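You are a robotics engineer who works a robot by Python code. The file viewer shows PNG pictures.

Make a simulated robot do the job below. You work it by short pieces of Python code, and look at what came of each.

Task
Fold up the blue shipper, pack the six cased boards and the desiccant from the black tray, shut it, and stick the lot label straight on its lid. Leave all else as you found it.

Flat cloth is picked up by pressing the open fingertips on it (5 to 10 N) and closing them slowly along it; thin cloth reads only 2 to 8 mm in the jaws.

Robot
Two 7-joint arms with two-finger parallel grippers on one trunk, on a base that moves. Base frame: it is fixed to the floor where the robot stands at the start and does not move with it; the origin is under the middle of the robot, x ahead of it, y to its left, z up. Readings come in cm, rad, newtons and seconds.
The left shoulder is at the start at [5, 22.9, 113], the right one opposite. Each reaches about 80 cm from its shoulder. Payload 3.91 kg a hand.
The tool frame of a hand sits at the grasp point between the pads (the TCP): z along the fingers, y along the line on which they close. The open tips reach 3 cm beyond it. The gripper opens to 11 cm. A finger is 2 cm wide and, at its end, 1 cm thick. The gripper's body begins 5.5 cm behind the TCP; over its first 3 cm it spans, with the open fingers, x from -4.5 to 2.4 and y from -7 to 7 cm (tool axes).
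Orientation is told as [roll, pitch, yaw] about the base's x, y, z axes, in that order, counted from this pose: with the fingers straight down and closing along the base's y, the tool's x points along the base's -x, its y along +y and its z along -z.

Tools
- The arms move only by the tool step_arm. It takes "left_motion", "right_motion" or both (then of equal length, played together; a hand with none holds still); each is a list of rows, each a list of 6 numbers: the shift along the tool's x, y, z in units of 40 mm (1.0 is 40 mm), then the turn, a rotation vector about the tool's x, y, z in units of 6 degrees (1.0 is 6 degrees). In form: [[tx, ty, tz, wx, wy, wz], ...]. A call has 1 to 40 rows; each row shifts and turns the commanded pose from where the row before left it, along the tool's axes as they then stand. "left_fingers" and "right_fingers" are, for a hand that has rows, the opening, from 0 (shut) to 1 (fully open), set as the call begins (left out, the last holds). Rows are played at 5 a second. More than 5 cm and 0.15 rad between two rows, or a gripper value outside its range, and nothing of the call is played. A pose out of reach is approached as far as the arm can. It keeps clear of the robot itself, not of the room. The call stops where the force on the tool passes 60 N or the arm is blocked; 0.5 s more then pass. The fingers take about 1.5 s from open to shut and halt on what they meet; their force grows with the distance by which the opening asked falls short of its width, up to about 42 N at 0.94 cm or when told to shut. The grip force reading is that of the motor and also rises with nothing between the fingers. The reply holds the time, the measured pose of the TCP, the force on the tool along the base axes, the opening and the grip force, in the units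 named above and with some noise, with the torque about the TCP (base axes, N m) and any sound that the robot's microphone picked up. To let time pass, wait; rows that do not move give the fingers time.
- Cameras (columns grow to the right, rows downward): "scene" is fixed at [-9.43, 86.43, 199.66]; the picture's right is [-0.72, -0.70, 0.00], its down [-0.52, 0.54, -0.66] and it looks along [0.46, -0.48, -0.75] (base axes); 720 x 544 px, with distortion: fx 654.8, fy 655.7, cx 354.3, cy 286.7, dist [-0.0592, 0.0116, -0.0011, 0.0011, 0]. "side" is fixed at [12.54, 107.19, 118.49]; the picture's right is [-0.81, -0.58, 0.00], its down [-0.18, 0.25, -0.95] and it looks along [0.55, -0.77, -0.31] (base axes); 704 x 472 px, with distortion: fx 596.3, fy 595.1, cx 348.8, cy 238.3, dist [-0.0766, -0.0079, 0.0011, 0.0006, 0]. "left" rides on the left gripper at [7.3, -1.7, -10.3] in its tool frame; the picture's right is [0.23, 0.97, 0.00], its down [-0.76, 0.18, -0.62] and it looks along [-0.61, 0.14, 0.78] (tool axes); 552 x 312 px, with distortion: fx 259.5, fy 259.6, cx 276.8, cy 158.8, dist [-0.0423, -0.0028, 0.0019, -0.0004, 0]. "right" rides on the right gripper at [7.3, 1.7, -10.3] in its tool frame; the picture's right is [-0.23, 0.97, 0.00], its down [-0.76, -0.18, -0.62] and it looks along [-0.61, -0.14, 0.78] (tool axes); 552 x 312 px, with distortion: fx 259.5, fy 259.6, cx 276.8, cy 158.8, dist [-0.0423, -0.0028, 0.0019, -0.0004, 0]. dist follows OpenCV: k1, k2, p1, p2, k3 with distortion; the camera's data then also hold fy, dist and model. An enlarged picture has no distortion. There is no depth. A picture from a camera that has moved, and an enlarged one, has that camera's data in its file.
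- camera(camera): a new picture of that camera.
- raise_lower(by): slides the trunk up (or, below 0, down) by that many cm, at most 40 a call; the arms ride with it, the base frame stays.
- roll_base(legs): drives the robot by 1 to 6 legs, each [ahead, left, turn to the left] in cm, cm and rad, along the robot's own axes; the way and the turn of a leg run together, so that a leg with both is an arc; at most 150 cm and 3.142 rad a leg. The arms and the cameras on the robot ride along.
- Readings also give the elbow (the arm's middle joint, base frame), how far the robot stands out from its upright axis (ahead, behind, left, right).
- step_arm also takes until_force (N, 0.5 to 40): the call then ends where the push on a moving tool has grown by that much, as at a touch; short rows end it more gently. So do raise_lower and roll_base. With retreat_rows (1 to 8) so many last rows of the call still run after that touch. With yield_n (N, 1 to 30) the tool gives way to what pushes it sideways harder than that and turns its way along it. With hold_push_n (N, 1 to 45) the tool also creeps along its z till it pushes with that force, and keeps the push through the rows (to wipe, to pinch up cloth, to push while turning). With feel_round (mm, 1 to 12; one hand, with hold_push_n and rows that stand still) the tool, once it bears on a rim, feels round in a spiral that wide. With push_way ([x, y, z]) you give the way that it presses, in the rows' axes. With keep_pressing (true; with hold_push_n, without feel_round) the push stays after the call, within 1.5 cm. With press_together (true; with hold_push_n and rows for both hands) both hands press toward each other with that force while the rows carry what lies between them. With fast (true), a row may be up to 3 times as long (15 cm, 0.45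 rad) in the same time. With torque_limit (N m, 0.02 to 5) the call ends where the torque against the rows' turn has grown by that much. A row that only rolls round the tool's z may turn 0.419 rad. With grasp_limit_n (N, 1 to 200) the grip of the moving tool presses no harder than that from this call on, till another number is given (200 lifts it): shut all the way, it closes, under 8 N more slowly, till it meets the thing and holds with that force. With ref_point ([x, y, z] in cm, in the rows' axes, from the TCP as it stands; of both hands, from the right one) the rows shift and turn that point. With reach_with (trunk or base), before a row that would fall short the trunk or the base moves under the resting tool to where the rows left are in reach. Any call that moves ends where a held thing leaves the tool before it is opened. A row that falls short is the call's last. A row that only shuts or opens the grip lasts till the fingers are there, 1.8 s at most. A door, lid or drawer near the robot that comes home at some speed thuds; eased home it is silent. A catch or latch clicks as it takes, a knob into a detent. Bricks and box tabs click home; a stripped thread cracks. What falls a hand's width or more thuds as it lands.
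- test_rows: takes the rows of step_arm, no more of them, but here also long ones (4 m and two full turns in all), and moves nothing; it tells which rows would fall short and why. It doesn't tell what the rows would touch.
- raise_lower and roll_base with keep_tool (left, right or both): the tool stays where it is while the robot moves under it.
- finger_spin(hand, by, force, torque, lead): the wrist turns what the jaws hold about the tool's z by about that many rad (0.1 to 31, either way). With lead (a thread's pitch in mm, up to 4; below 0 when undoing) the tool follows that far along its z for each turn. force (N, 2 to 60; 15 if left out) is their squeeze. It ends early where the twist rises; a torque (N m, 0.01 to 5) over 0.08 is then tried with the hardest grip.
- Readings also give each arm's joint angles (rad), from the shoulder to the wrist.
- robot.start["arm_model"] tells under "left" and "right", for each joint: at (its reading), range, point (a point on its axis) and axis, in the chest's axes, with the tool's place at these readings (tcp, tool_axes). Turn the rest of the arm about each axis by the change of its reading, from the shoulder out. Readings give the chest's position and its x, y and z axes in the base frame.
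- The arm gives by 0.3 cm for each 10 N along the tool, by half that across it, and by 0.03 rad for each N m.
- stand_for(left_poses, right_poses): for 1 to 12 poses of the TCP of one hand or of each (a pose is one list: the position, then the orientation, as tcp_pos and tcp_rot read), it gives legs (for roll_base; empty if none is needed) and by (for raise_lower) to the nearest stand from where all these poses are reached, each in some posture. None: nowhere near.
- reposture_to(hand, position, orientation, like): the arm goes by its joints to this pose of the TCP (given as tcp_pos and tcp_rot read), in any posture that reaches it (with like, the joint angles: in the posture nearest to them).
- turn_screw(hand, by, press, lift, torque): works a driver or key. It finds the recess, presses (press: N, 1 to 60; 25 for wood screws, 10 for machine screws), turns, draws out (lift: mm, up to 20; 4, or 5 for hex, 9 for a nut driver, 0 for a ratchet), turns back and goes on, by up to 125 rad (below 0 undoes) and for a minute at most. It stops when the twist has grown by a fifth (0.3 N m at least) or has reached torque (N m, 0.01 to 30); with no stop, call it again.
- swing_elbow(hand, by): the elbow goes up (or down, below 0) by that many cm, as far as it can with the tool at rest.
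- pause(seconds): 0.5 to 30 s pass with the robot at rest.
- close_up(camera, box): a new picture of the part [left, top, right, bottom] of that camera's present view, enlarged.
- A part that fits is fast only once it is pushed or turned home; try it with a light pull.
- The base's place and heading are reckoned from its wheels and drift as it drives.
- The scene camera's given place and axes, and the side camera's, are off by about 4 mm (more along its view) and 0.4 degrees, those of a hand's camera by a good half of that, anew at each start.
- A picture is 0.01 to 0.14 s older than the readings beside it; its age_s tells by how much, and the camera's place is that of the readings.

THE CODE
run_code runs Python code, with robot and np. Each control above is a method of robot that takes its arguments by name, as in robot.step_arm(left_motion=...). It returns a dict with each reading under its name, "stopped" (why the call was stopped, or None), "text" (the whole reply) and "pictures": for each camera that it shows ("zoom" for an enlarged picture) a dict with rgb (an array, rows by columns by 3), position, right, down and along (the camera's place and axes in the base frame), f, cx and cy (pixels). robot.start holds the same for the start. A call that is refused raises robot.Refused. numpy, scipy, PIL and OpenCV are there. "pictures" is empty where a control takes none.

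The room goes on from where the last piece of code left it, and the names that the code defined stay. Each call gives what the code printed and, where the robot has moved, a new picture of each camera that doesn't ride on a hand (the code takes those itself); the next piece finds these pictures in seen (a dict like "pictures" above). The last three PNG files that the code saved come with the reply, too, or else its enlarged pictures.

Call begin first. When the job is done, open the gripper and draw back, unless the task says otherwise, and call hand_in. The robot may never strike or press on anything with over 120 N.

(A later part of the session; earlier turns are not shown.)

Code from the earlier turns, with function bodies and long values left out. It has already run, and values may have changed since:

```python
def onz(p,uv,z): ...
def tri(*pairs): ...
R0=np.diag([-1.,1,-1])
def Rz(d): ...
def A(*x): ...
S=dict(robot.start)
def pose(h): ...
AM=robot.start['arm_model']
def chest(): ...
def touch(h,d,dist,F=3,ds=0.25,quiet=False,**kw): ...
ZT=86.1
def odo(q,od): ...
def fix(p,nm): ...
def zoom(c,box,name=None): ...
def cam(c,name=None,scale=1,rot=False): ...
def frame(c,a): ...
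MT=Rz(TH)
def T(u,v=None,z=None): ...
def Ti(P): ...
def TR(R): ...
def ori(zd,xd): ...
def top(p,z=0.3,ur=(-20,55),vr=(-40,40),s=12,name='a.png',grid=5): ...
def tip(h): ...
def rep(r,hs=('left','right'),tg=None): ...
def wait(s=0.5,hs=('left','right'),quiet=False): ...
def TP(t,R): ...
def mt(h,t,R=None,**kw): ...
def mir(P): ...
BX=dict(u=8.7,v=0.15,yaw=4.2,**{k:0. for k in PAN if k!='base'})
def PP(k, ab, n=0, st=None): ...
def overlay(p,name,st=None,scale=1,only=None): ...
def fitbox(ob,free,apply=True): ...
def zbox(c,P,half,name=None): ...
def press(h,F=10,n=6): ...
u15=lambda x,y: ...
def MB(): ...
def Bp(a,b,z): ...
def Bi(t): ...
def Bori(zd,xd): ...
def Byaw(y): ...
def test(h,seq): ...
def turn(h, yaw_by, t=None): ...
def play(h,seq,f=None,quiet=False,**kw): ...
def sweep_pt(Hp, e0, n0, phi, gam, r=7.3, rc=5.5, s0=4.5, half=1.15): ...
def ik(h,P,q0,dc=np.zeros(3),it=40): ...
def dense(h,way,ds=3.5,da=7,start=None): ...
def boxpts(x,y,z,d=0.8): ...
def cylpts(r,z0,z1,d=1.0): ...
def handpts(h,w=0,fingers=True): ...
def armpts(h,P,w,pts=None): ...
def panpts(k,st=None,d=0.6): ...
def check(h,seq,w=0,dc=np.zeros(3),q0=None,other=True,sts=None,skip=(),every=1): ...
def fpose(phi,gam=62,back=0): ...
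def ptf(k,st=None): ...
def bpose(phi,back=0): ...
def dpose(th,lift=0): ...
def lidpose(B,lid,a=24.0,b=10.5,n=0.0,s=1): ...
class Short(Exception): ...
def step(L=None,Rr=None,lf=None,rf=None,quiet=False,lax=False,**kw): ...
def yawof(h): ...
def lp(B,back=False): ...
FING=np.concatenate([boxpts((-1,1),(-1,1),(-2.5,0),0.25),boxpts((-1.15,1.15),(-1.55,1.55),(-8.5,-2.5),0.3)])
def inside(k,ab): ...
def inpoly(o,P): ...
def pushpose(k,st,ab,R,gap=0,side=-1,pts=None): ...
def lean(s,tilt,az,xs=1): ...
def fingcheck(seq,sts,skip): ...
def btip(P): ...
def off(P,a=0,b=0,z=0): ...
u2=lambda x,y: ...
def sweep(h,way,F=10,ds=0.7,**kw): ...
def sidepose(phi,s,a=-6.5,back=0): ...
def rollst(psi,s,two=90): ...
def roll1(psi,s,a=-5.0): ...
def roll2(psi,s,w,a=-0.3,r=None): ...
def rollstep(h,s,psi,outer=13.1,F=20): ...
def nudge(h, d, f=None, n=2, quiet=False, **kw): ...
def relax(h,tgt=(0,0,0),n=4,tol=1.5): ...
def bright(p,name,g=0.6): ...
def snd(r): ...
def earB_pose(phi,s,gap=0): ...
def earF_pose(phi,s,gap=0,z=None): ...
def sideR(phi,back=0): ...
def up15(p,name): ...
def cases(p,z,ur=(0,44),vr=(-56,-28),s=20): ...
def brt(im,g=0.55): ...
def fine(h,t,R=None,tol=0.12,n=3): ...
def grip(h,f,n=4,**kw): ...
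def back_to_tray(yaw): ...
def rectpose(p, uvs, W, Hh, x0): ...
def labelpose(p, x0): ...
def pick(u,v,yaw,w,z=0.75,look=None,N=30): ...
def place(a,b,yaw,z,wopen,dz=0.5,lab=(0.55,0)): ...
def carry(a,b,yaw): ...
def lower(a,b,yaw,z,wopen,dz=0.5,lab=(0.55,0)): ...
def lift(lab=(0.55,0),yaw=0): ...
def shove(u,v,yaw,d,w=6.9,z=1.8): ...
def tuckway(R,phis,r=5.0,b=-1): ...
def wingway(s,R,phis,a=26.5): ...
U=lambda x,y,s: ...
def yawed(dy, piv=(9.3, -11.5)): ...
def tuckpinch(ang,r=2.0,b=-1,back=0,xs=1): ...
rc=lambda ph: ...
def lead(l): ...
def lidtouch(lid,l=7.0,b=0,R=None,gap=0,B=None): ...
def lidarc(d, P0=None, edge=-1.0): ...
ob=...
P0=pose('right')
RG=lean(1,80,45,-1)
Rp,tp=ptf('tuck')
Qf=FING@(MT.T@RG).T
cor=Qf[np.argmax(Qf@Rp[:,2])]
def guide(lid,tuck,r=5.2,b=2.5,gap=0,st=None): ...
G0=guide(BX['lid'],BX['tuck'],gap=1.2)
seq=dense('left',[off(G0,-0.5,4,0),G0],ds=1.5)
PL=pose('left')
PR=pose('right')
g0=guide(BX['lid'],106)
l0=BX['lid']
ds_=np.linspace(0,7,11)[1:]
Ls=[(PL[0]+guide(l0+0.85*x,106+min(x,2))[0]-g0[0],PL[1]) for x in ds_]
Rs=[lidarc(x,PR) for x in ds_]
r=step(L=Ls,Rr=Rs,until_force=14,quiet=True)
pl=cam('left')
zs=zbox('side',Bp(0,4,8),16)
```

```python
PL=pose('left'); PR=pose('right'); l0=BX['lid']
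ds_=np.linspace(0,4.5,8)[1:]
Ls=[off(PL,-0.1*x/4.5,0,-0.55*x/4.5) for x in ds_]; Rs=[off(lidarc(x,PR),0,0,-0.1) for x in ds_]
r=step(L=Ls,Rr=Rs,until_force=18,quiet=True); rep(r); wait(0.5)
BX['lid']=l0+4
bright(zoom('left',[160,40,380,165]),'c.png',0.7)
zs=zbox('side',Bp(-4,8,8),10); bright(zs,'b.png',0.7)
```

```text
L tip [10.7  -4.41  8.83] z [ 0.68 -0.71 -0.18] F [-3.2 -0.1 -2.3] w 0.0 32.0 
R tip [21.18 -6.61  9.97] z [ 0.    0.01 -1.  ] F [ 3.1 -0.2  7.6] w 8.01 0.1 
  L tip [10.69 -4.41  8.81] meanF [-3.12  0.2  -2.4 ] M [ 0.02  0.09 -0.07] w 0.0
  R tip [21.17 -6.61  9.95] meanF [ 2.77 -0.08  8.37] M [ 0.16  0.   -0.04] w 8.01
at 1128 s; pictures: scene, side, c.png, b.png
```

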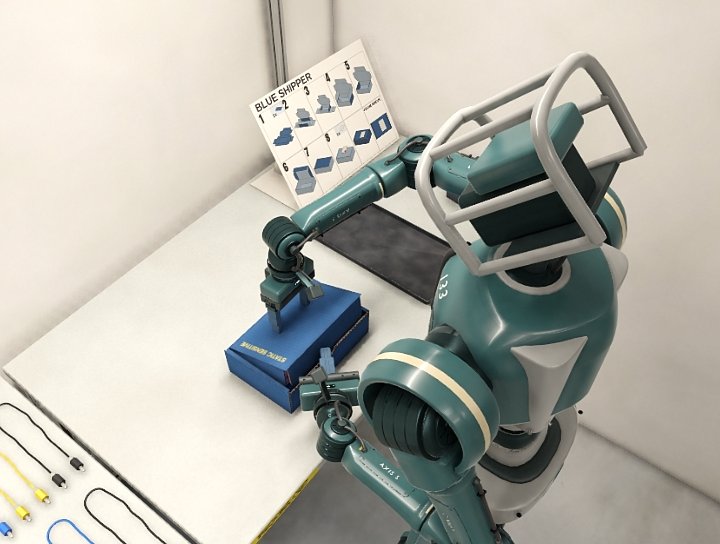

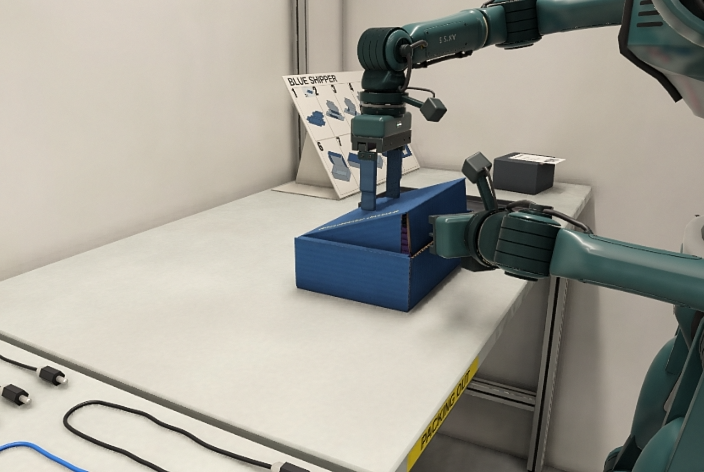

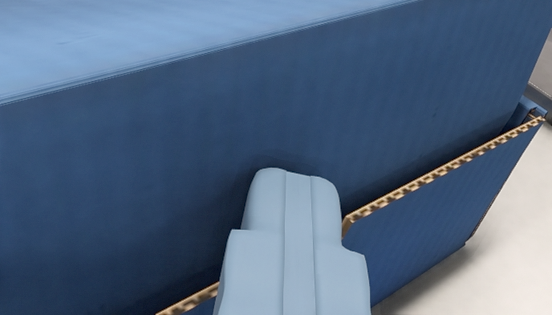

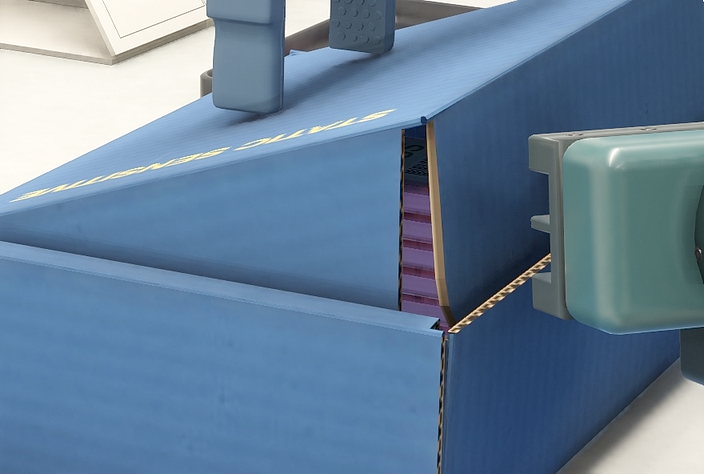

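```python
PL=pose('left')
play('left',dense('left',[off(PL,-1.5,0.3,0.2),off(PL,-3,4,2)],ds=0.5),quiet=True); wait(0.5)
play('left',dense('left',[TP(Bp(-12.5,13,12),lean(1,80,25,-1))]),quiet=True)
PR=pose('right'); l0=BX['lid']
r=play('right',[lidarc(x,PR) for x in np.linspace(0,12,13)[1:]],until_force=15,quiet=True); rep(r,['right']); wait(0.5)
BX['lid']=l0+12; BX['tuck']=98
pl=cam('left'); overlay(pl,'a.png',scale=2); bright(pl,'c.png',0.7)
z=zbox('scene',Bp(0,0,6),20,'b.png')
```

```text
L tip [ 7.96 -0.59 10.87] meanF [-0.01 -0.06 -0.57] M [0.   0.   0.01] w 0.0
  R tip [21.07 -6.57  9.79] meanF [ 1.54 -0.21  3.58] M [ 0.13 -0.01 -0.05] w 8.07
R tip [20.66 -6.61  8.04] z [-0.  0. -1.] F [-1.4  1.3  3.5] w 8.06 0.1 
  L tip [ 6.93  7.3  12.02] meanF [0.24 0.33 0.11] M [-0.   -0.03  0.04] w 0.0
  R tip [20.66 -6.61  8.03] meanF [-0.46  1.58  2.59] M [-0.02  0.07 -0.01] w 8.06
at 1136 s; pictures: scene, side, a.png, c.png, b.png
```

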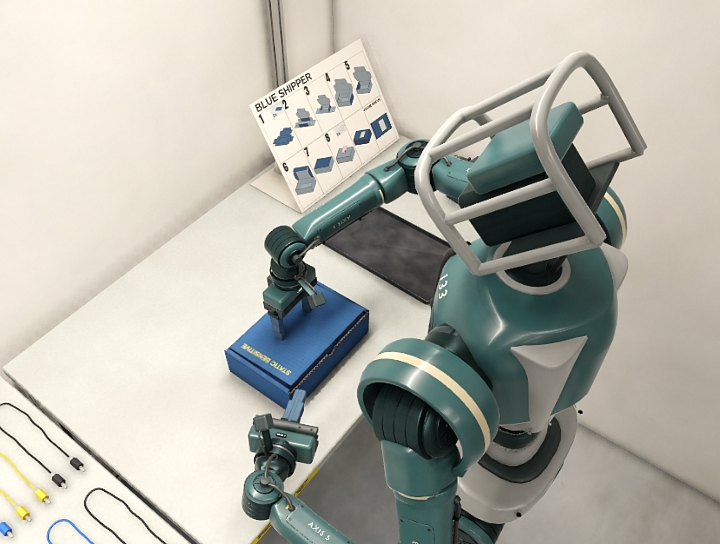

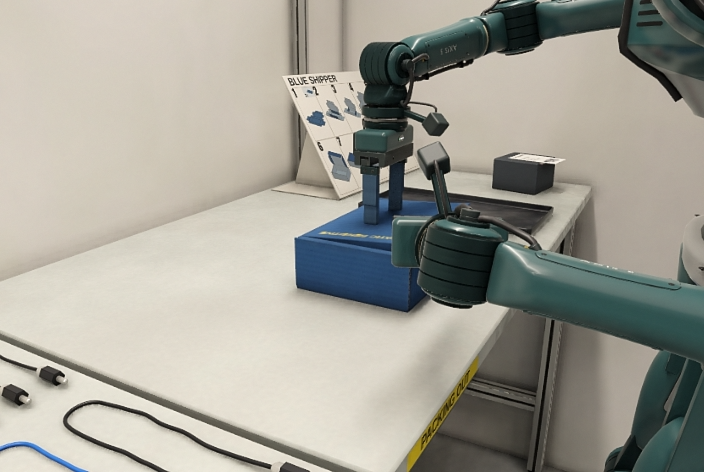

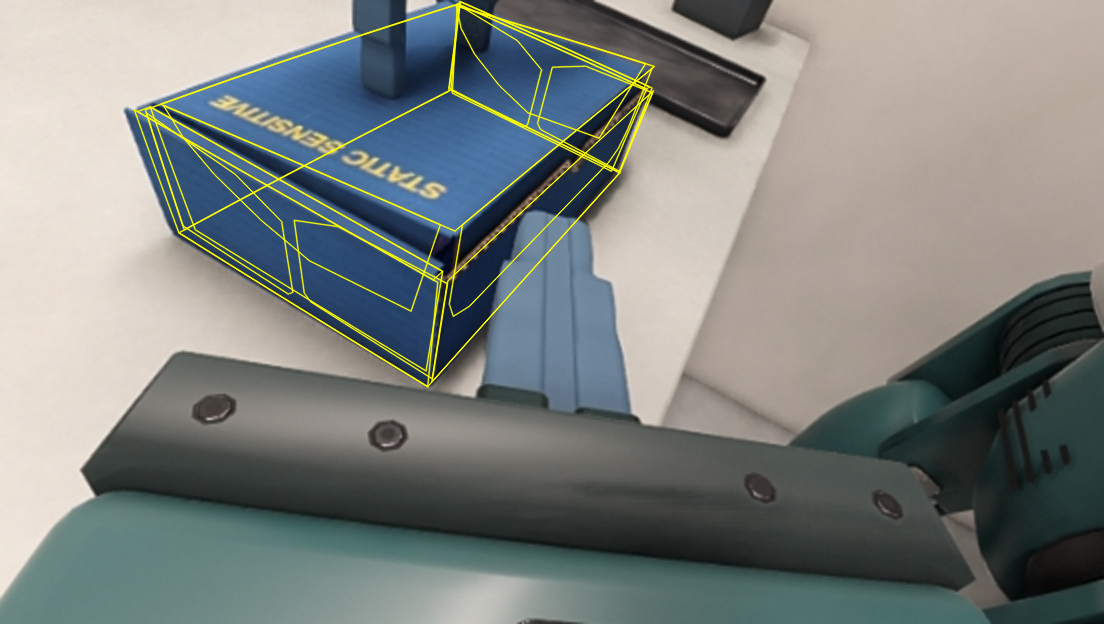

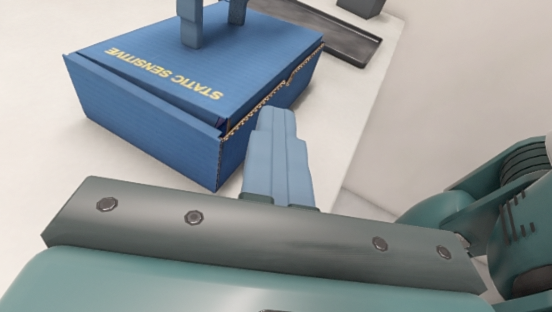

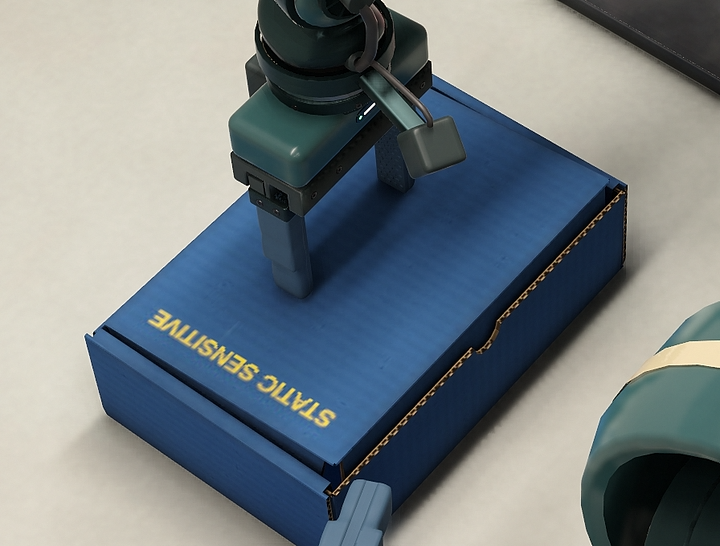

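```python
r=touch('right',(0,0,-1),1.1,F=9,ds=0.08,quiet=True); rep(r,['right']); wait(0.5,hs=('right',))
bright(zoom('left',[60,0,380,180]),'c.png',0.7)
t=tip('right'); r=mt('right',t+A(0,0,1.0),ds=0.25,quiet=True); rep(r,['right']); r=mt('right',t+A(0,0,4.0),ds=1,quiet=True); r=wait(2.0,hs=('right',)); rep(r,[])
bright(zoom('left',[60,0,380,180]),'a.png',0.7)
z=zbox('scene',Bp(0,0,6),20,'b.png')
```

```text
R tip [20.57 -6.6   7.34] z [ 0. -0. -1.] F [-0.4 -0.3  5.8] w 8.07 0.8 
  R tip [20.58 -6.6   7.34] meanF [-0.96 -0.9   6.52] M [-0.2  -0.06 -0.09] w 8.07
R tip [20.6  -6.65  7.97] z [-0.  0. -1.] F [-0.8 -0.1  0.3] w 8.06 0.1 
  R tip [20.8  -6.68 11.4 ] meanF [ 0.13 -0.17 -0.07] M [-0.01  0.   -0.03] w 8.06
at 1144 s; pictures: scene, side, c.png, a.png, b.png
```

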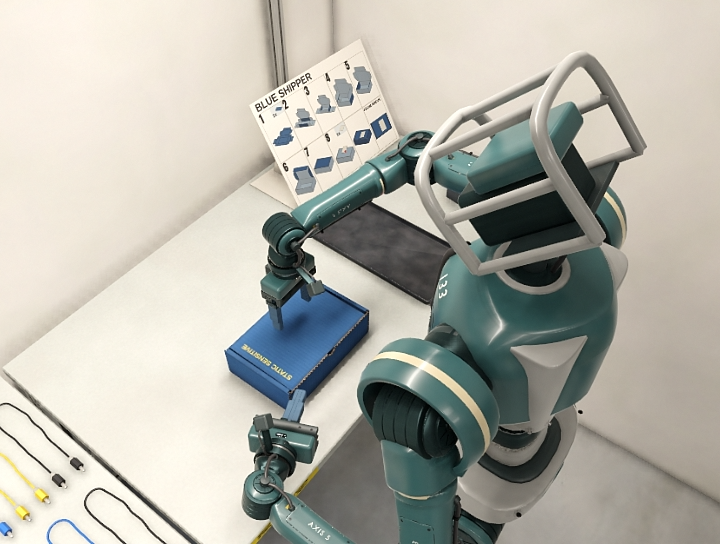

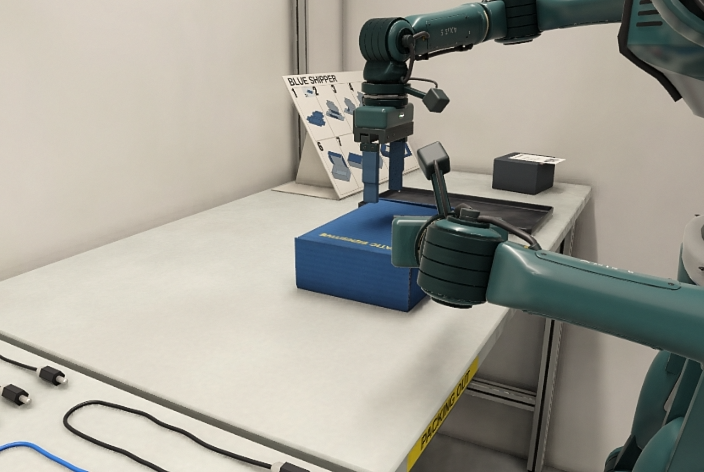

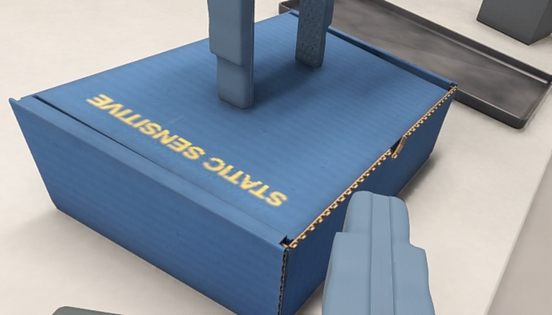

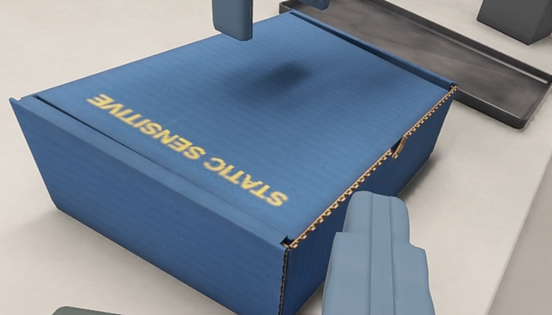

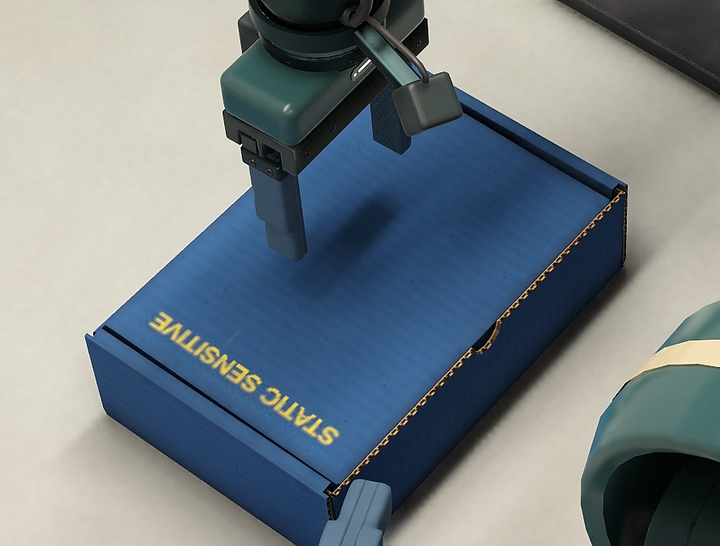

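```python
BX['lid']=91.3-BX['B']+90; BX['tuck']=88
seq=dense('left',[TP(Bp(-10,20,20),lean(1,65,10,-1)),TP(Bp(-2,26,24),lean(1,50,0,-1))]); check('left',seq,0,every=2)
play('left',seq,quiet=True)
way=[TP(A(20,-15,20),Byaw(-10)),TP(A(17,-62,19),Byaw(-10))]
seq=dense('right',way); check('right',seq,8,every=3); test('right',seq)
r=play('right',seq,quiet=True); rep(r); wait(0.5,quiet=True)
p1=cam('right','a.png',2)
zs=zbox('side',A(17,-68,6),10,'b.png'); zc=zbox('scene',A(17,-68,6),14,'c.png')
```

```text
left 8 {'err': (0.0, 7), 'ang': (0.0, 7), 'marg': (0.28, 7, 6), 'other': (13.9, 0), 'table': (11.7, 0), 'body': (12.8, 0, '2L')} q [ 0.52  0.96 -0.17  1.64 -1.24  1.73 -1.15]
right 18 {'err': (0.0, 17), 'ang': (0.0, 17), 'marg': (0.1, 17, 7), 'other': (20.5, 0), 'table': (13.6, 0), 'body': (13.7, 0, 'lid')} q [ 1.59  1.38 -1.61  1.43 -1.56  1.55 -2.91]
right every row is in reach
L tip [17.57 19.41 24.21] z [-0.02 -0.76 -0.65] F [-0.3  0.4  0.8] w 0.0 31.9 
R tip [ 17.02 -61.84  18.99] z [-0.  0. -1.] F [-0.3 -0.4  0.6] w 8.06 0.0
at 1150 s; pictures: scene, side, a.png, b.png, c.png
```

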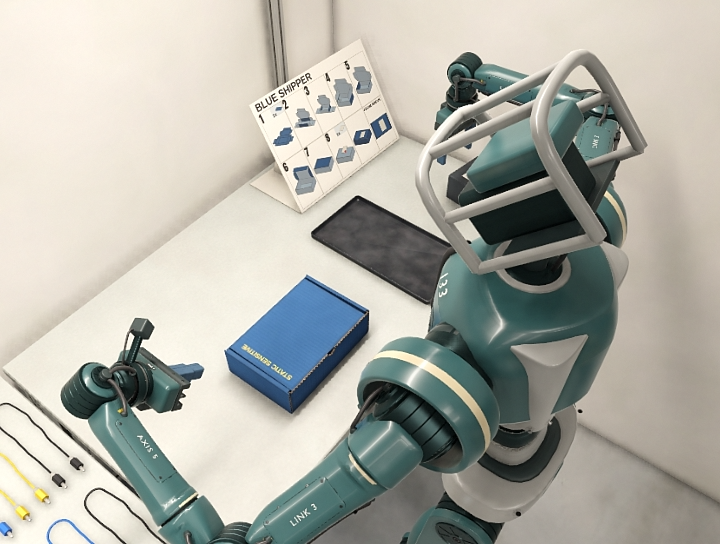

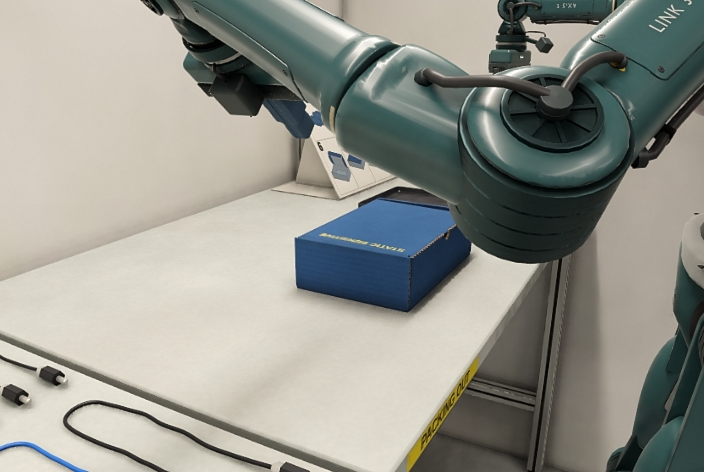

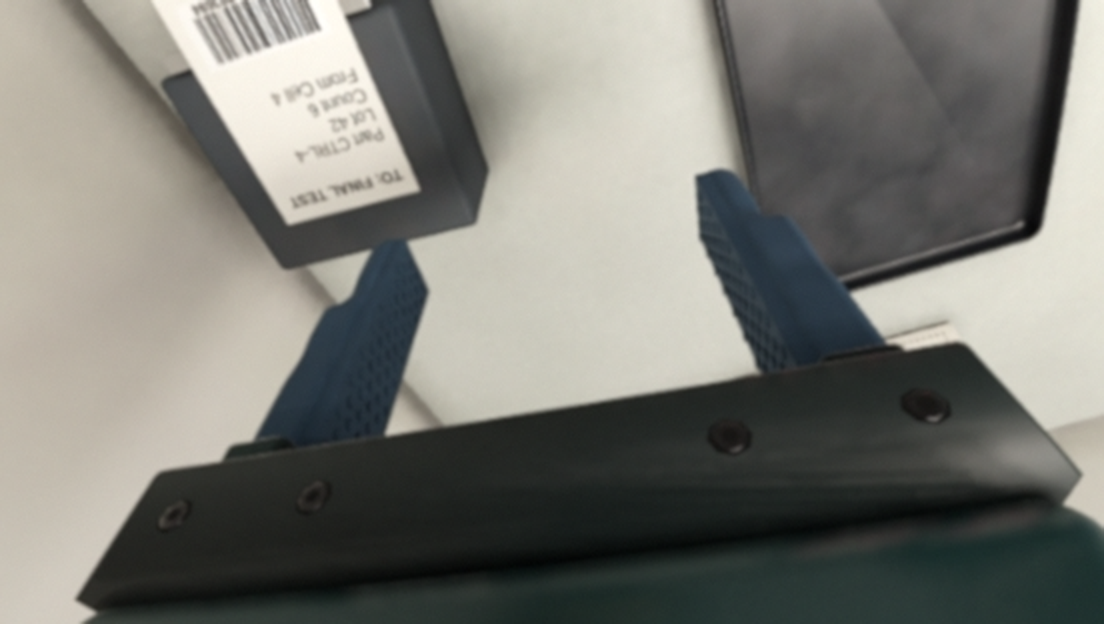

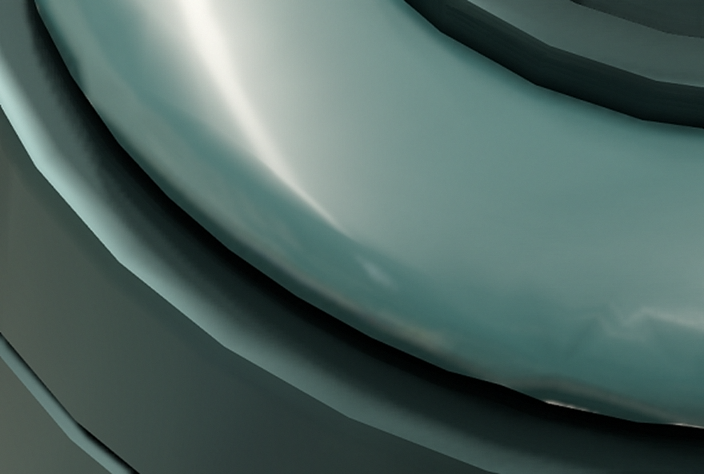

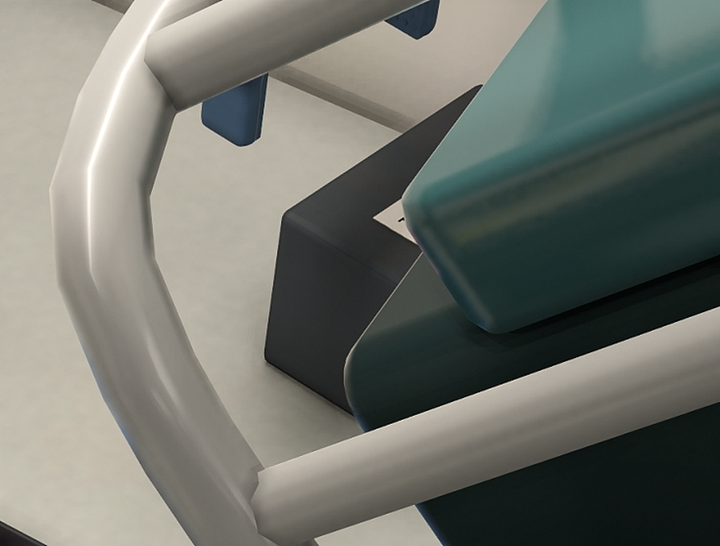

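```python
for uv in ((288,224),(420,190),(477,222),(285,268)): print(Ti(onz(p1,U(*uv,2),ZT+7)))
print('table edge',[Ti(onz(p1,U(*uv,2),ZT)) for uv in ((70,0),(440,425))], Ti(S['right_elbow']))
play('left',dense('left',[TP(A(5,32,38),lean(1,55,0,-1))]),quiet=True); print(Ti(S['left_elbow']))
seq=dense('right',[TP(A(7,-66,17),Byaw(-12))]); test('right',seq); play('right',seq,quiet=True); wait(0.5,quiet=True)
p2=cam('right','a.png',2); print(Ti(S['right_elbow']))
zs=zbox('side',A(15,-70,6),10,'b.png')
```

```text
[ 16.49 -77.39   7.  ]
[ 17.84 -69.66   7.  ]
[ 20.7  -67.86   7.  ]
[ 18.67 -79.55   7.  ]
table edge [array([  1.79, -84.37,   0.  ]), array([ 41.07, -84.27,   0.  ])] [-13.37 -61.11  41.53]
[-19.94  44.81  34.55]
right every row is in reach
[-22.75 -61.94  41.65]
at 1154 s; pictures: scene, side, a.png, b.png
```

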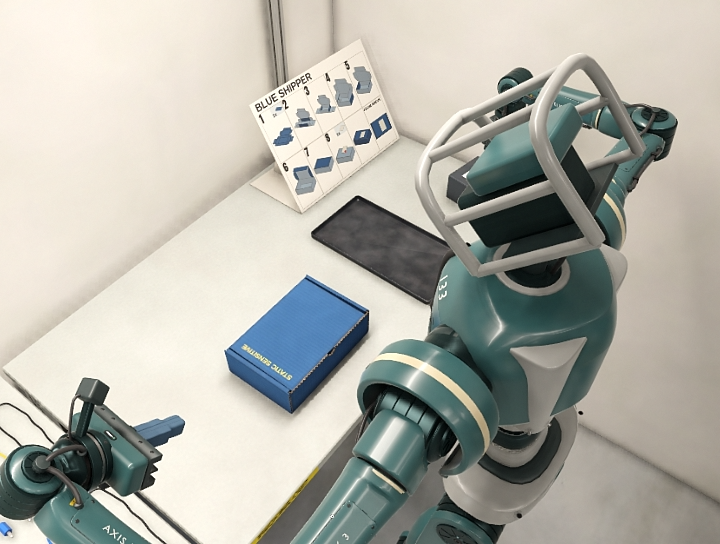

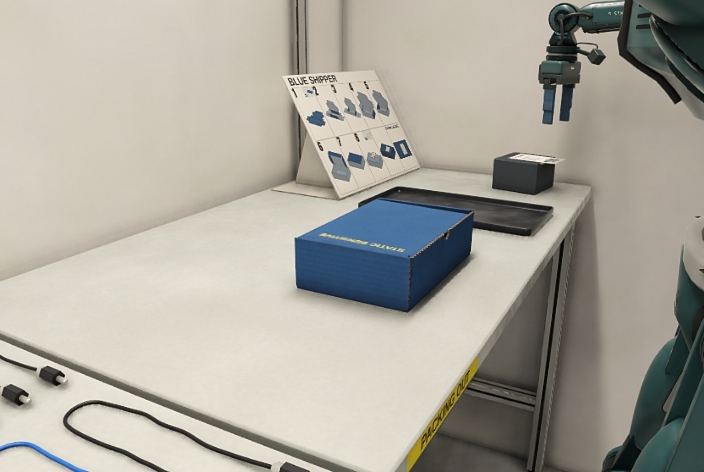

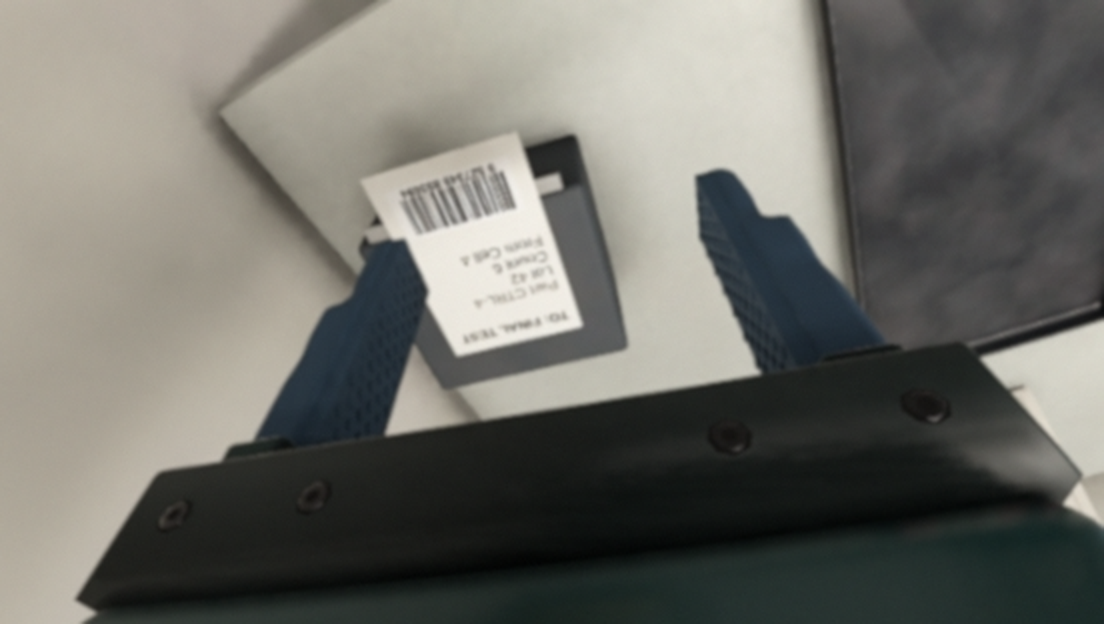

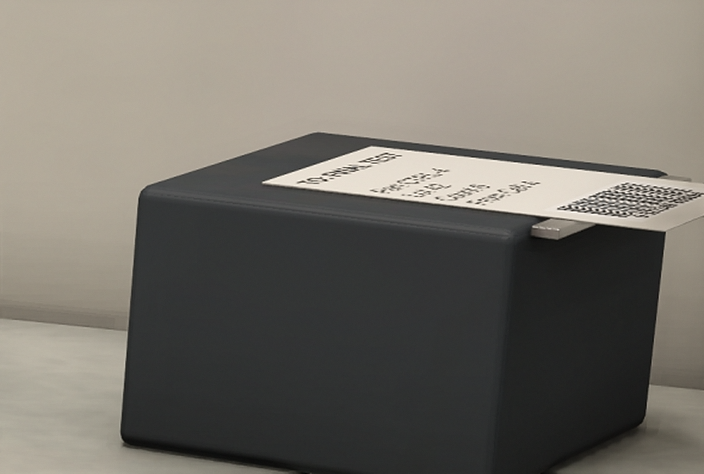

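```python
print('back right',[Ti(tri((p1,U(288,224,2)),(p2,U(457,356,2)))[0])], tri((p1,U(288,224,2)),(p2,U(457,356,2)))[1])
print('back left',[Ti(tri((p1,U(420,190,2)),(p2,U(583,325,2)))[0])])
for nm,a_,b_ in (('BL',(583,325),(263,183)),('BR',(457,356),(374,146)),('FL',(516,132),(666,232))):
    X,e=tri((p2,U(*a_,2)),(zs,np.array(b_,float))); print(nm,Ti(X),e)
for z_ in (7.0,7.3):
    print(z_,[Ti(onz(p2,U(*uv,2),ZT+z_)).round(2).tolist() for uv in ((516,132),(362,182),(457,356),(583,325),(562,174),(565,189))])
zs2=zbox('side',A(9,-72,7),5,'b.png')
z2=zoom('right',[160,50,330,200],'a.png')
top(p2,7.1,(0,24),(-84,-60),30,'c.png',2)
```

```text
back right [array([ 16.38, -77.04,   7.43])] [0.03, 0.03]
back left [array([ 17.74, -69.5 ,   7.2 ])]
BL [ 17.52 -69.34   7.51] [0.05, 0.05]
BR [ 16.27 -76.92   7.55] [0.0, 0.0]
FL [  6.32 -67.48   7.5 ] [0.03, 0.03]
7.0 [[6.43, -67.59, 7.0], [5.23, -75.21, 7.0], [16.66, -77.27, 7.0], [17.86, -69.49, 7.0], [9.11, -66.61, 7.0], [9.85, -66.81, 7.0]]
7.3 [[6.35, -67.52, 7.3], [5.16, -75.05, 7.3], [16.45, -77.08, 7.3], [17.62, -69.4, 7.3], [8.99, -66.56, 7.3], [9.72, -66.76, 7.3]]
at 1154 s; pictures: b.png, a.png, c.png
```

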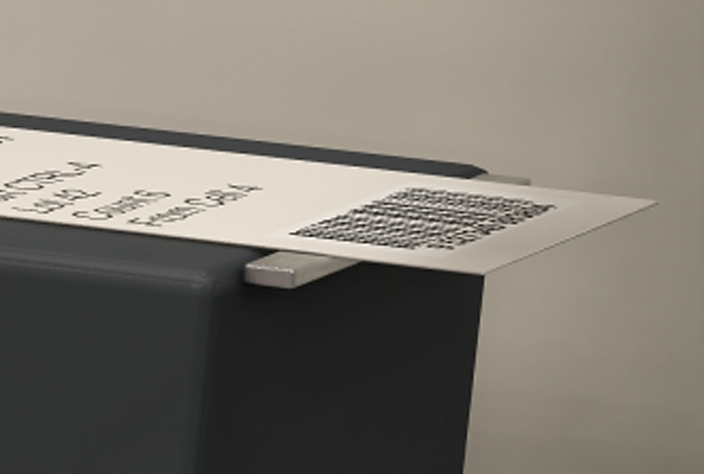

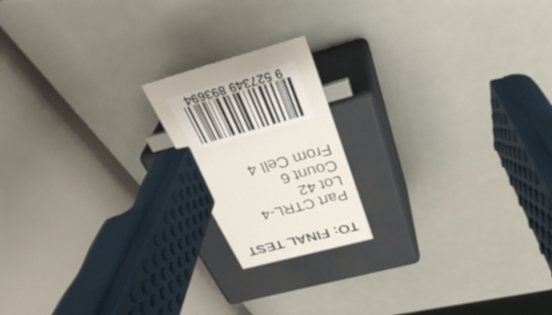

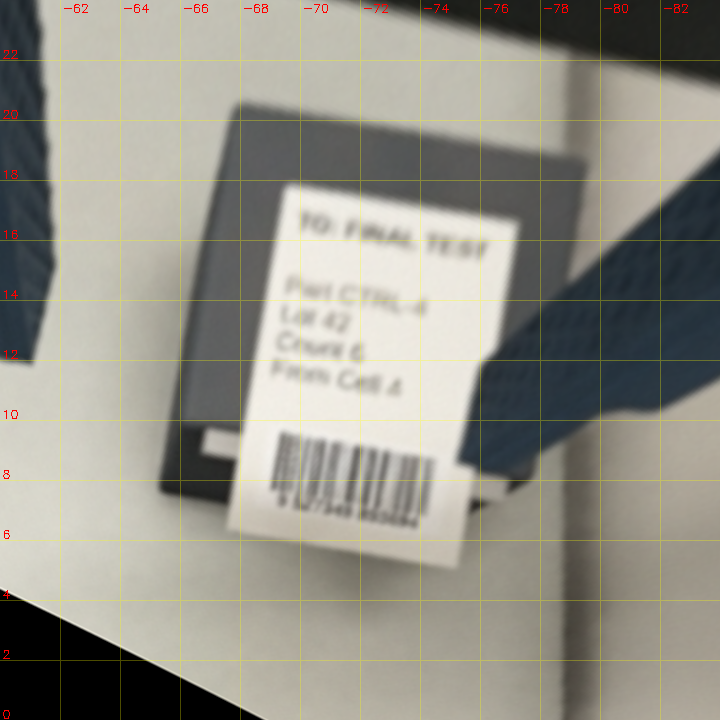

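```python
LY=-9.4; LF=A(5.73,-71.25,7.45); Ld=Rz(LY)@A(1,0,0); Ll=Rz(LY)@A(0,1,0)
def labori(yaw,tilt): 
    t=np.radians(tilt); return ori(Rz(yaw)@A(np.cos(t),0,-np.sin(t)),Rz(yaw)@A(0,1,0))
RL=labori(LY,4)
pre=TP(LF-3.5*Ld+A(0,0,0.2),RL); gp=TP(LF+1.8*Ld,RL)
way=[TP(A(8,-62,17),TR(Rz(-99)@R0)),TP(A(6,-66,14),labori(LY,50)),TP(A(2,-69,11),labori(LY,15)),pre]
seq=dense('right',way+[gp]); q=check('right',seq,3,every=2); test('right',seq)
c,C=chest(); qq=np.array(S['right_joint angles']); vmin=0
for P in seq:
    qq,e,an,pts=ik('right',P,qq); vmin=min(vmin,Ti(armpts('right',P,3,pts))[:,1].min())
print('rightmost',vmin)
# and on to the box
Rb=labori(BX['yaw'],12); seq2=dense('right',[TP(LF-8*Ld+A(0,0,8),RL),TP(A(8,-45,17),labori(0,12)),TP(Bp(-4,0,16),Rb),TP(Bp(-3.9,0,9.5),Rb)],start=gp)
check('right',seq2,0,q0=q,every=2); test('right',dense('right',way+[gp],ds=8,da=15)+seq2[::2])
```

```text
right 28 {'err': (14.0, 25), 'ang': (10.2, 25), 'marg': (0.0, 22, 2), 'other': (40.2, 27), 'table': (1.4, 27), 'body': (39.9, 12, '2R')} q [ 2.73  2.57 -2.22  1.45 -1.04  0.75 -3.  ]
right every row is in reach
rightmost -74.94178303871836
right 26 {'err': (12.5, 3), 'ang': (16.9, 6), 'marg': (0.0, 0, 2), 'other': (23.4, 24), 'table': (4.4, 25), 'body': (3.5, 25, 'F')} q [ 1.02  0.07 -2.1   1.85 -0.34 -1.96 -2.71]
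right every row is in reach
at 1154 s; pictures: scene, side
```

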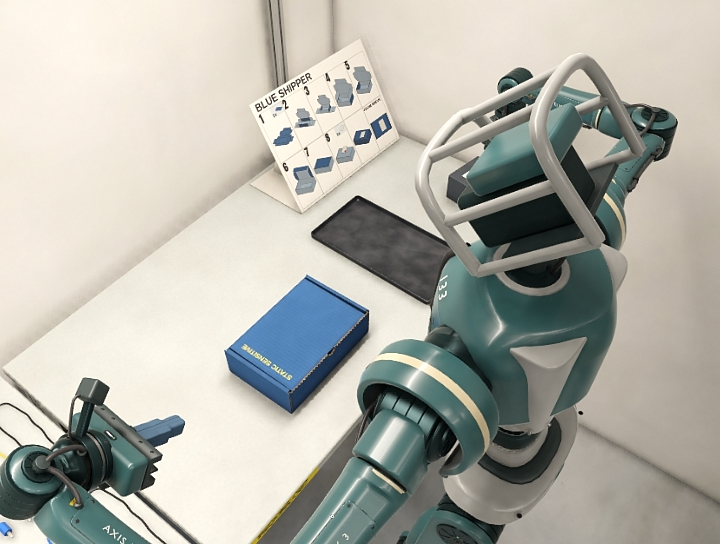

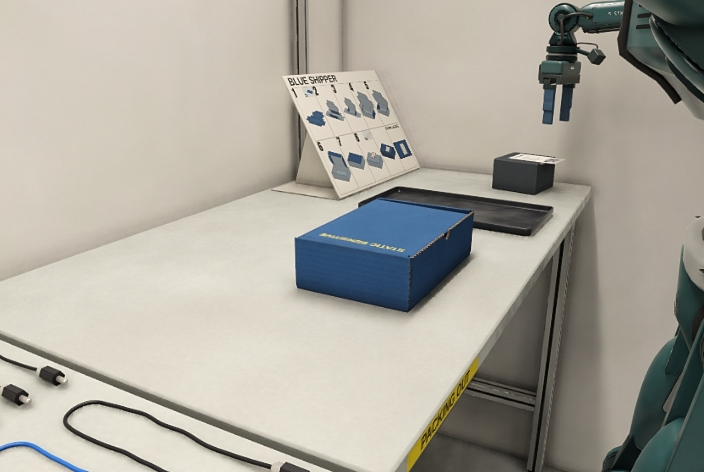

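```python
print(S['right_joint angles'])
def route(way,w=3,show=True):
    qq=np.array(S['right_joint angles']); P=pose('right'); out=[]
    for Wp in way:
        for Q in dense('right',[Wp],start=P): qq,e,an,pts=ik('right',Q,qq)
        P=Wp; X=Ti(armpts('right',P,w,pts)); print('  ',qq.round(2),round(e,1),round(an,1),'vmin',X[:,1].min().round(1),'elbow',Ti(pts[3]).round(0) if len(pts)>3 else '')
way=[TP(A(18,-48,16),Byaw(-40)),TP(A(20,-45,14),TR(Rz(-95)@R0)),TP(A(24,-48,16),labori(-5,45)),TP(A(20,-52,15),labori(LY,10)),TP(A(3,-58,13),labori(LY,5)),TP(A(2,-70,11),RL),pre,gp]
route(way); seq=dense('right',way); check('right',seq,3,every=2); test('right',dense('right',way,ds=8,da=15))
```

```text
[1.463, 1.698, -1.55, 1.63, -1.555, 1.48, -2.983]
   [ 1.47  1.26 -1.55  1.74 -1.61  1.5  -1.94] 0.0 0.0 vmin -64.1 elbow [ -9. -60.  40.]
   [ 1.43  1.15 -1.56  1.69 -1.64  1.47 -0.94] 0.0 0.0 vmin -62.7 elbow [ -7. -59.  39.]
   [ 1.27  1.47 -1.59  2.07 -2.46  0.79 -0.49] 0.0 0.0 vmin -65.6 elbow [-16. -62.  40.]
   [ 0.99  1.61 -1.86  2.41 -2.86  1.14  0.53] 18.0 60.1 vmin -65.5 elbow [-21. -62.  40.]
   [-1.15  2.57 -0.58  2.19 -2.86  2.01  2.55] 17.0 55.7 vmin -61.0 elbow [  3. -49.  50.]
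   [-1.15  2.32 -0.6   1.76 -2.86  2.01  2.69] 20.7 69.6 vmin -73.0 elbow [ -2. -55.  48.]
   [-1.15  2.29 -0.53  1.66 -2.86  2.01  2.74] 24.7 75.0 vmin -73.7 elbow [ -2. -55.  48.]
   [-1.15  2.35 -0.57  1.62 -2.86  2.01  2.66] 26.7 70.4 vmin -74.5 elbow [ -1. -54.  48.]
right 41 {'err': (28.2, 31), 'ang': (90.3, 31), 'marg': (0.0, 23, 5), 'other': (40.5, 32), 'table': (1.4, 40), 'body': (23.6, 26, '2R')} q [-1.15  2.35 -0.57  1.62 -2.86  2.01  2.66]
right every row is in reach
at 1154 s; pictures: scene, side
```

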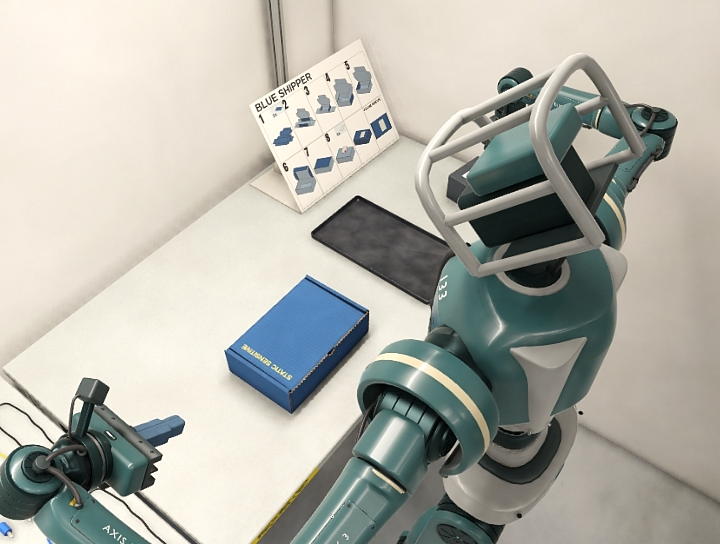

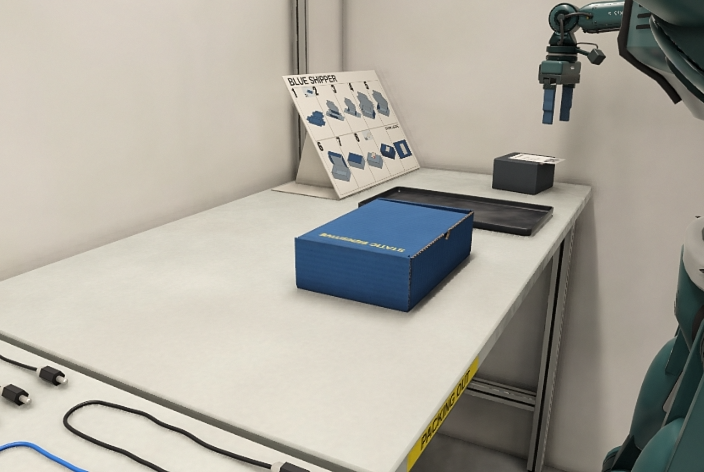

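```python
rg=np.array(AM['right']['range']); rng=np.random.default_rng(1); sols=[]
for i in range(60):
    q0=rng.uniform(rg[:,0]+0.3,rg[:,1]-0.3); q0[:3]=rng.uniform([-1,0,-1.5],[1.2,1.3,1.0])
    q,e,an,pts=ik('right',gp,q0,it=120)
    if e<0.1 and an<0.3:
        m=np.minimum(q-rg[:,0],rg[:,1]-q).min(); sols.append((m,q,Ti(pts[3])))
sols.sort(key=lambda s:-s[0])
mid=TP(A(22,-48,22),labori(0,8))
for m,q,el in sols[:8]:
    print(round(m,2),q.round(2),el.round(0))
    s1=dense('right',[TP(LF-8*Ld+A(0,0,6),RL),TP(A(8,-60,18),RL),mid],start=gp); qm=check('right',s1,0,q0=q,every=9)
    check('right',dense('right',[TP(Bp(-2,0,16),Rb),TP(Bp(-3.9,0,9.5),Rb)],start=mid),0,q0=qm,every=9)
```

```text
0.76 [-0.25  1.52 -1.08  1.39  1.67  1.25  1.67] [-21. -62.  38.]
right 15 {'err': (0.0, 14), 'ang': (0.0, 14), 'marg': (0.31, 13, 4), 'other': (44.0, 9), 'table': (4.2, 0), 'body': (25.2, 14, '2R')} q [-0.25  1.71 -0.48  2.19  2.3   0.84  0.79]
right 15 {'err': (0.0, 14), 'ang': (0.0, 14), 'marg': (0.13, 4, 4), 'other': (25.7, 14), 'table': (4.4, 14), 'body': (3.5, 14, 'F')} q [ 0.09  0.13 -1.18  1.85  1.99  1.28 -0.26]
0.75 [-0.18  1.52 -1.16  1.39 -1.47 -1.25 -1.47] [-21. -62.  38.]
right 15 {'err': (0.0, 14), 'ang': (0.0, 14), 'marg': (0.31, 13, 4), 'other': (44.2, 9), 'table': (4.2, 0), 'body': (25.2, 14, '2R')} q [-0.12  1.68 -0.59  2.19 -0.84 -0.81 -2.38]
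right 15 {'err': (0.0, 14), 'ang': (0.0, 14), 'marg': (0.01, 3, 7), 'other': (25.7, 14), 'table': (4.4, 14), 'body': (3.5, 14, 'F')} q [ 1.03  0.06 -2.1   1.85 -0.34 -1.96 -2.71]
0.74 [-0.04  1.52 -1.3   1.39 -1.46 -1.26 -1.47] [-21. -62.  38.]
right 15 {'err': (0.0, 14), 'ang': (0.0, 14), 'marg': (0.31, 13, 4), 'other': (44.3, 0), 'table': (4.2, 0), 'body': (25.2, 14, '2R')} q [ 0.07  1.66 -0.77  2.19 -0.84 -0.79 -2.41]
right 15 {'err': (0.0, 14), 'ang': (0.0, 14), 'marg': (0.01, 3, 7), 'other': (25.7, 14), 'table': (4.4, 14), 'body': (3.5, 14, 'F')} q [ 1.03  0.06 -2.1   1.85 -0.34 -1.96 -2.71]
0.74 [-0.01  1.52 -1.34  1.39  1.69  1.26  1.67] [-21. -62.  38.]
right 15 {'err': (0.0, 14), 'ang': (0.0, 14), 'marg': (0.31, 13, 4), 'other': (44.3, 0), 'table': (4.2, 0), 'body': (25.2, 14, '2R')} q [ 0.12  1.65 -0.81  2.19  2.31  0.78  0.73]
right 15 {'err': (0.0, 14), 'ang': (0.0, 14), 'marg': (0.13, 4, 4), 'other': (25.7, 14), 'table': (4.4, 14), 'body': (3.5, 14, 'F')} q [ 0.22  0.18 -1.31  1.85  2.08  1.41 -0.2 ]
0.74 [ 0.    1.52 -1.35  1.39  1.69  1.27  1.67] [-21. -62.  38.]
right 15 {'err': (0.0, 14), 'ang': (0.0, 14), 'marg': (0.31, 13, 4), 'other': (44.3, 0), 'table': (4.2, 0), 'body': (25.2, 14, '2R')} q [ 0.13  1.65 -0.82  2.19  2.31  0.78  0.73]
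right 15 {'err': (0.0, 14), 'ang': (0.0, 14), 'marg': (0.13, 4, 4), 'other': (25.7, 14), 'table': (4.4, 14), 'body': (3.5, 14, 'F')} q [ 0.23  0.18 -1.32  1.85  2.08  1.41 -0.19]
0.74 [ 0.04  1.52 -1.39  1.39 -1.45 -1.27 -1.47] [-20. -62.  38.]
right 15 {'err': (0.0, 14), 'ang': (0.0, 14), 'marg': (0.31, 13, 4), 'other': (44.3, 0), 'table': (4.2, 0), 'body': (25.2, 14, '2R')} q [ 0.18  1.65 -0.87  2.19 -0.83 -0.78 -2.42]
right 15 {'err': (0.0, 14), 'ang': (0.0, 14), 'marg': (0.01, 3, 7), 'other': (25.7, 14), 'table': (4.4, 14), 'body': (3.5, 14, 'F')} q [ 1.03  0.06 -2.1   1.85 -0.34 -1.96 -2.71]
0.72 [ 0.46  1.52 -1.84  1.39  1.71  1.29  1.68] [-20. -62.  38.]
right 15 {'err': (0.0, 14), 'ang': (0.0, 14), 'marg': (0.31, 13, 4), 'other': (44.3, 0), 'table': (4.2, 0), 'body': (25.2, 14, '2R')} q [ 0.66  1.63 -1.33  2.19  2.32  0.75  0.68]
right 15 {'err': (0.0, 14), 'ang': (0.0, 14), 'marg': (0.13, 4, 4), 'other': (25.7, 14), 'table': (4.4, 14), 'body': (3.5, 14, 'F')} q [ 0.49  0.21 -1.58  1.85  2.27  1.63 -0.04]
0.72 [-0.32  0.31  1.    1.39  2.   -0.85 -0.06] [-29. -42.  13.]
right 15 {'err': (0.0, 14), 'ang': (0.0, 14), 'marg': (0.31, 13, 4), 'other': (39.6, 0), 'table': (4.2, 0), 'body': (25.2, 14, '2R')} q [-0.23  0.28  0.5   2.19  0.8  -0.69  1.23]
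right 15 {'err': (0.0, 14), 'ang': (0.0, 14), 'marg': (0.02, 9, 2), 'other': (25.7, 14), 'table': (4.4, 14), 'body': (3.5, 14, 'F')} q [-0.32 -0.14 -0.79  1.85 -1.45 -0.79  2.72]
at 1154 s; pictures: none, as the robot has not moved
```

```python
mid=TP(A(22,-50,20),labori(-4,8))
for q0 in ([-0.25,1.5,-0.3,2.1,2.3,0.84,0.79],[-0.3,1.15,-0.1,2.1,2.2,0.7,0.8],[-0.3,0.8,0.1,2.1,2.2,0.6,0.9],[-0.3,0.5,0.3,2.1,1.2,-0.6,1.0]):
    qm,e,an,pts=ik('right',mid,np.array(q0),it=100); print(qm.round(2),round(e,2),Ti(pts[3]).round(0))
    check('right',dense('right',[TP(A(6,-62,16),RL),TP(A(2,-70,11),RL),pre,gp],start=mid),3,q0=qm,every=9)
    check('right',dense('right',[TP(Bp(-2,0,15),Rb),TP(Bp(-3.9,0,9.5),Rb)],start=mid),0,q0=qm,every=9)
```

```text
[-0.42  1.66 -0.34  2.14  2.3   0.88  0.77] 0.0 [-18. -62.  42.]
right 12 {'err': (0.0, 11), 'ang': (0.0, 11), 'marg': (0.37, 0, 4), 'other': (43.9, 11), 'table': (1.4, 11), 'body': (26.1, 0, '2R')} q [-0.44  1.51 -0.88  1.39  1.65  1.24  1.67]
right 15 {'err': (0.0, 14), 'ang': (0.0, 14), 'marg': (0.17, 4, 4), 'other': (25.7, 14), 'table': (4.4, 14), 'body': (3.5, 14, 'F')} q [ 0.05  0.12 -1.15  1.85  1.96  1.24 -0.28]
[-0.84  1.42  0.22  2.14  2.34  0.7   0.55] 0.0 [-23. -62.  37.]
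right 12 {'err': (0.0, 11), 'ang': (0.0, 11), 'marg': (0.21, 1, 1), 'other': (39.6, 9), 'table': (1.4, 11), 'body': (26.1, 0, '2R')} q [-0.38  0.35  0.94  1.39  2.11 -0.79 -0.1 ]
right 15 {'err': (0.0, 14), 'ang': (0.0, 14), 'marg': (0.17, 4, 4), 'other': (25.7, 14), 'table': (4.4, 14), 'body': (3.5, 14, 'F')} q [ 0.05  0.12 -1.14  1.85  1.96  1.24 -0.28]
[-0.75  1.33  0.18  2.14  2.38  0.63  0.44] 0.0 [-24. -61.  35.]
right 12 {'err': (0.0, 11), 'ang': (0.0, 11), 'marg': (0.22, 1, 1), 'other': (39.6, 9), 'table': (1.4, 11), 'body': (26.1, 0, '2R')} q [-0.39  0.35  0.93  1.39  2.12 -0.78 -0.11]
right 15 {'err': (0.0, 14), 'ang': (0.0, 14), 'marg': (0.17, 4, 4), 'other': (25.7, 14), 'table': (4.4, 14), 'body': (3.5, 14, 'F')} q [ 0.05  0.12 -1.14  1.85  1.96  1.24 -0.28]
[-0.26  0.28  0.48  2.14  0.73 -0.59  1.27] 0.0 [-27. -41.  12.]
right 12 {'err': (0.0, 11), 'ang': (0.0, 11), 'marg': (0.01, 5, 1), 'other': (39.6, 0), 'table': (1.4, 11), 'body': (26.1, 0, '2R')} q [-0.8   0.78  0.46  1.39  0.36  0.58  2.17]
right 15 {'err': (0.0, 14), 'ang': (0.0, 14), 'marg': (0.02, 8, 2), 'other': (25.7, 14), 'table': (4.4, 14), 'body': (3.5, 14, 'F')} q [-0.32 -0.14 -0.79  1.85 -1.45 -0.79  2.72]
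at 1154 s; pictures: none, as the robot has not moved
```

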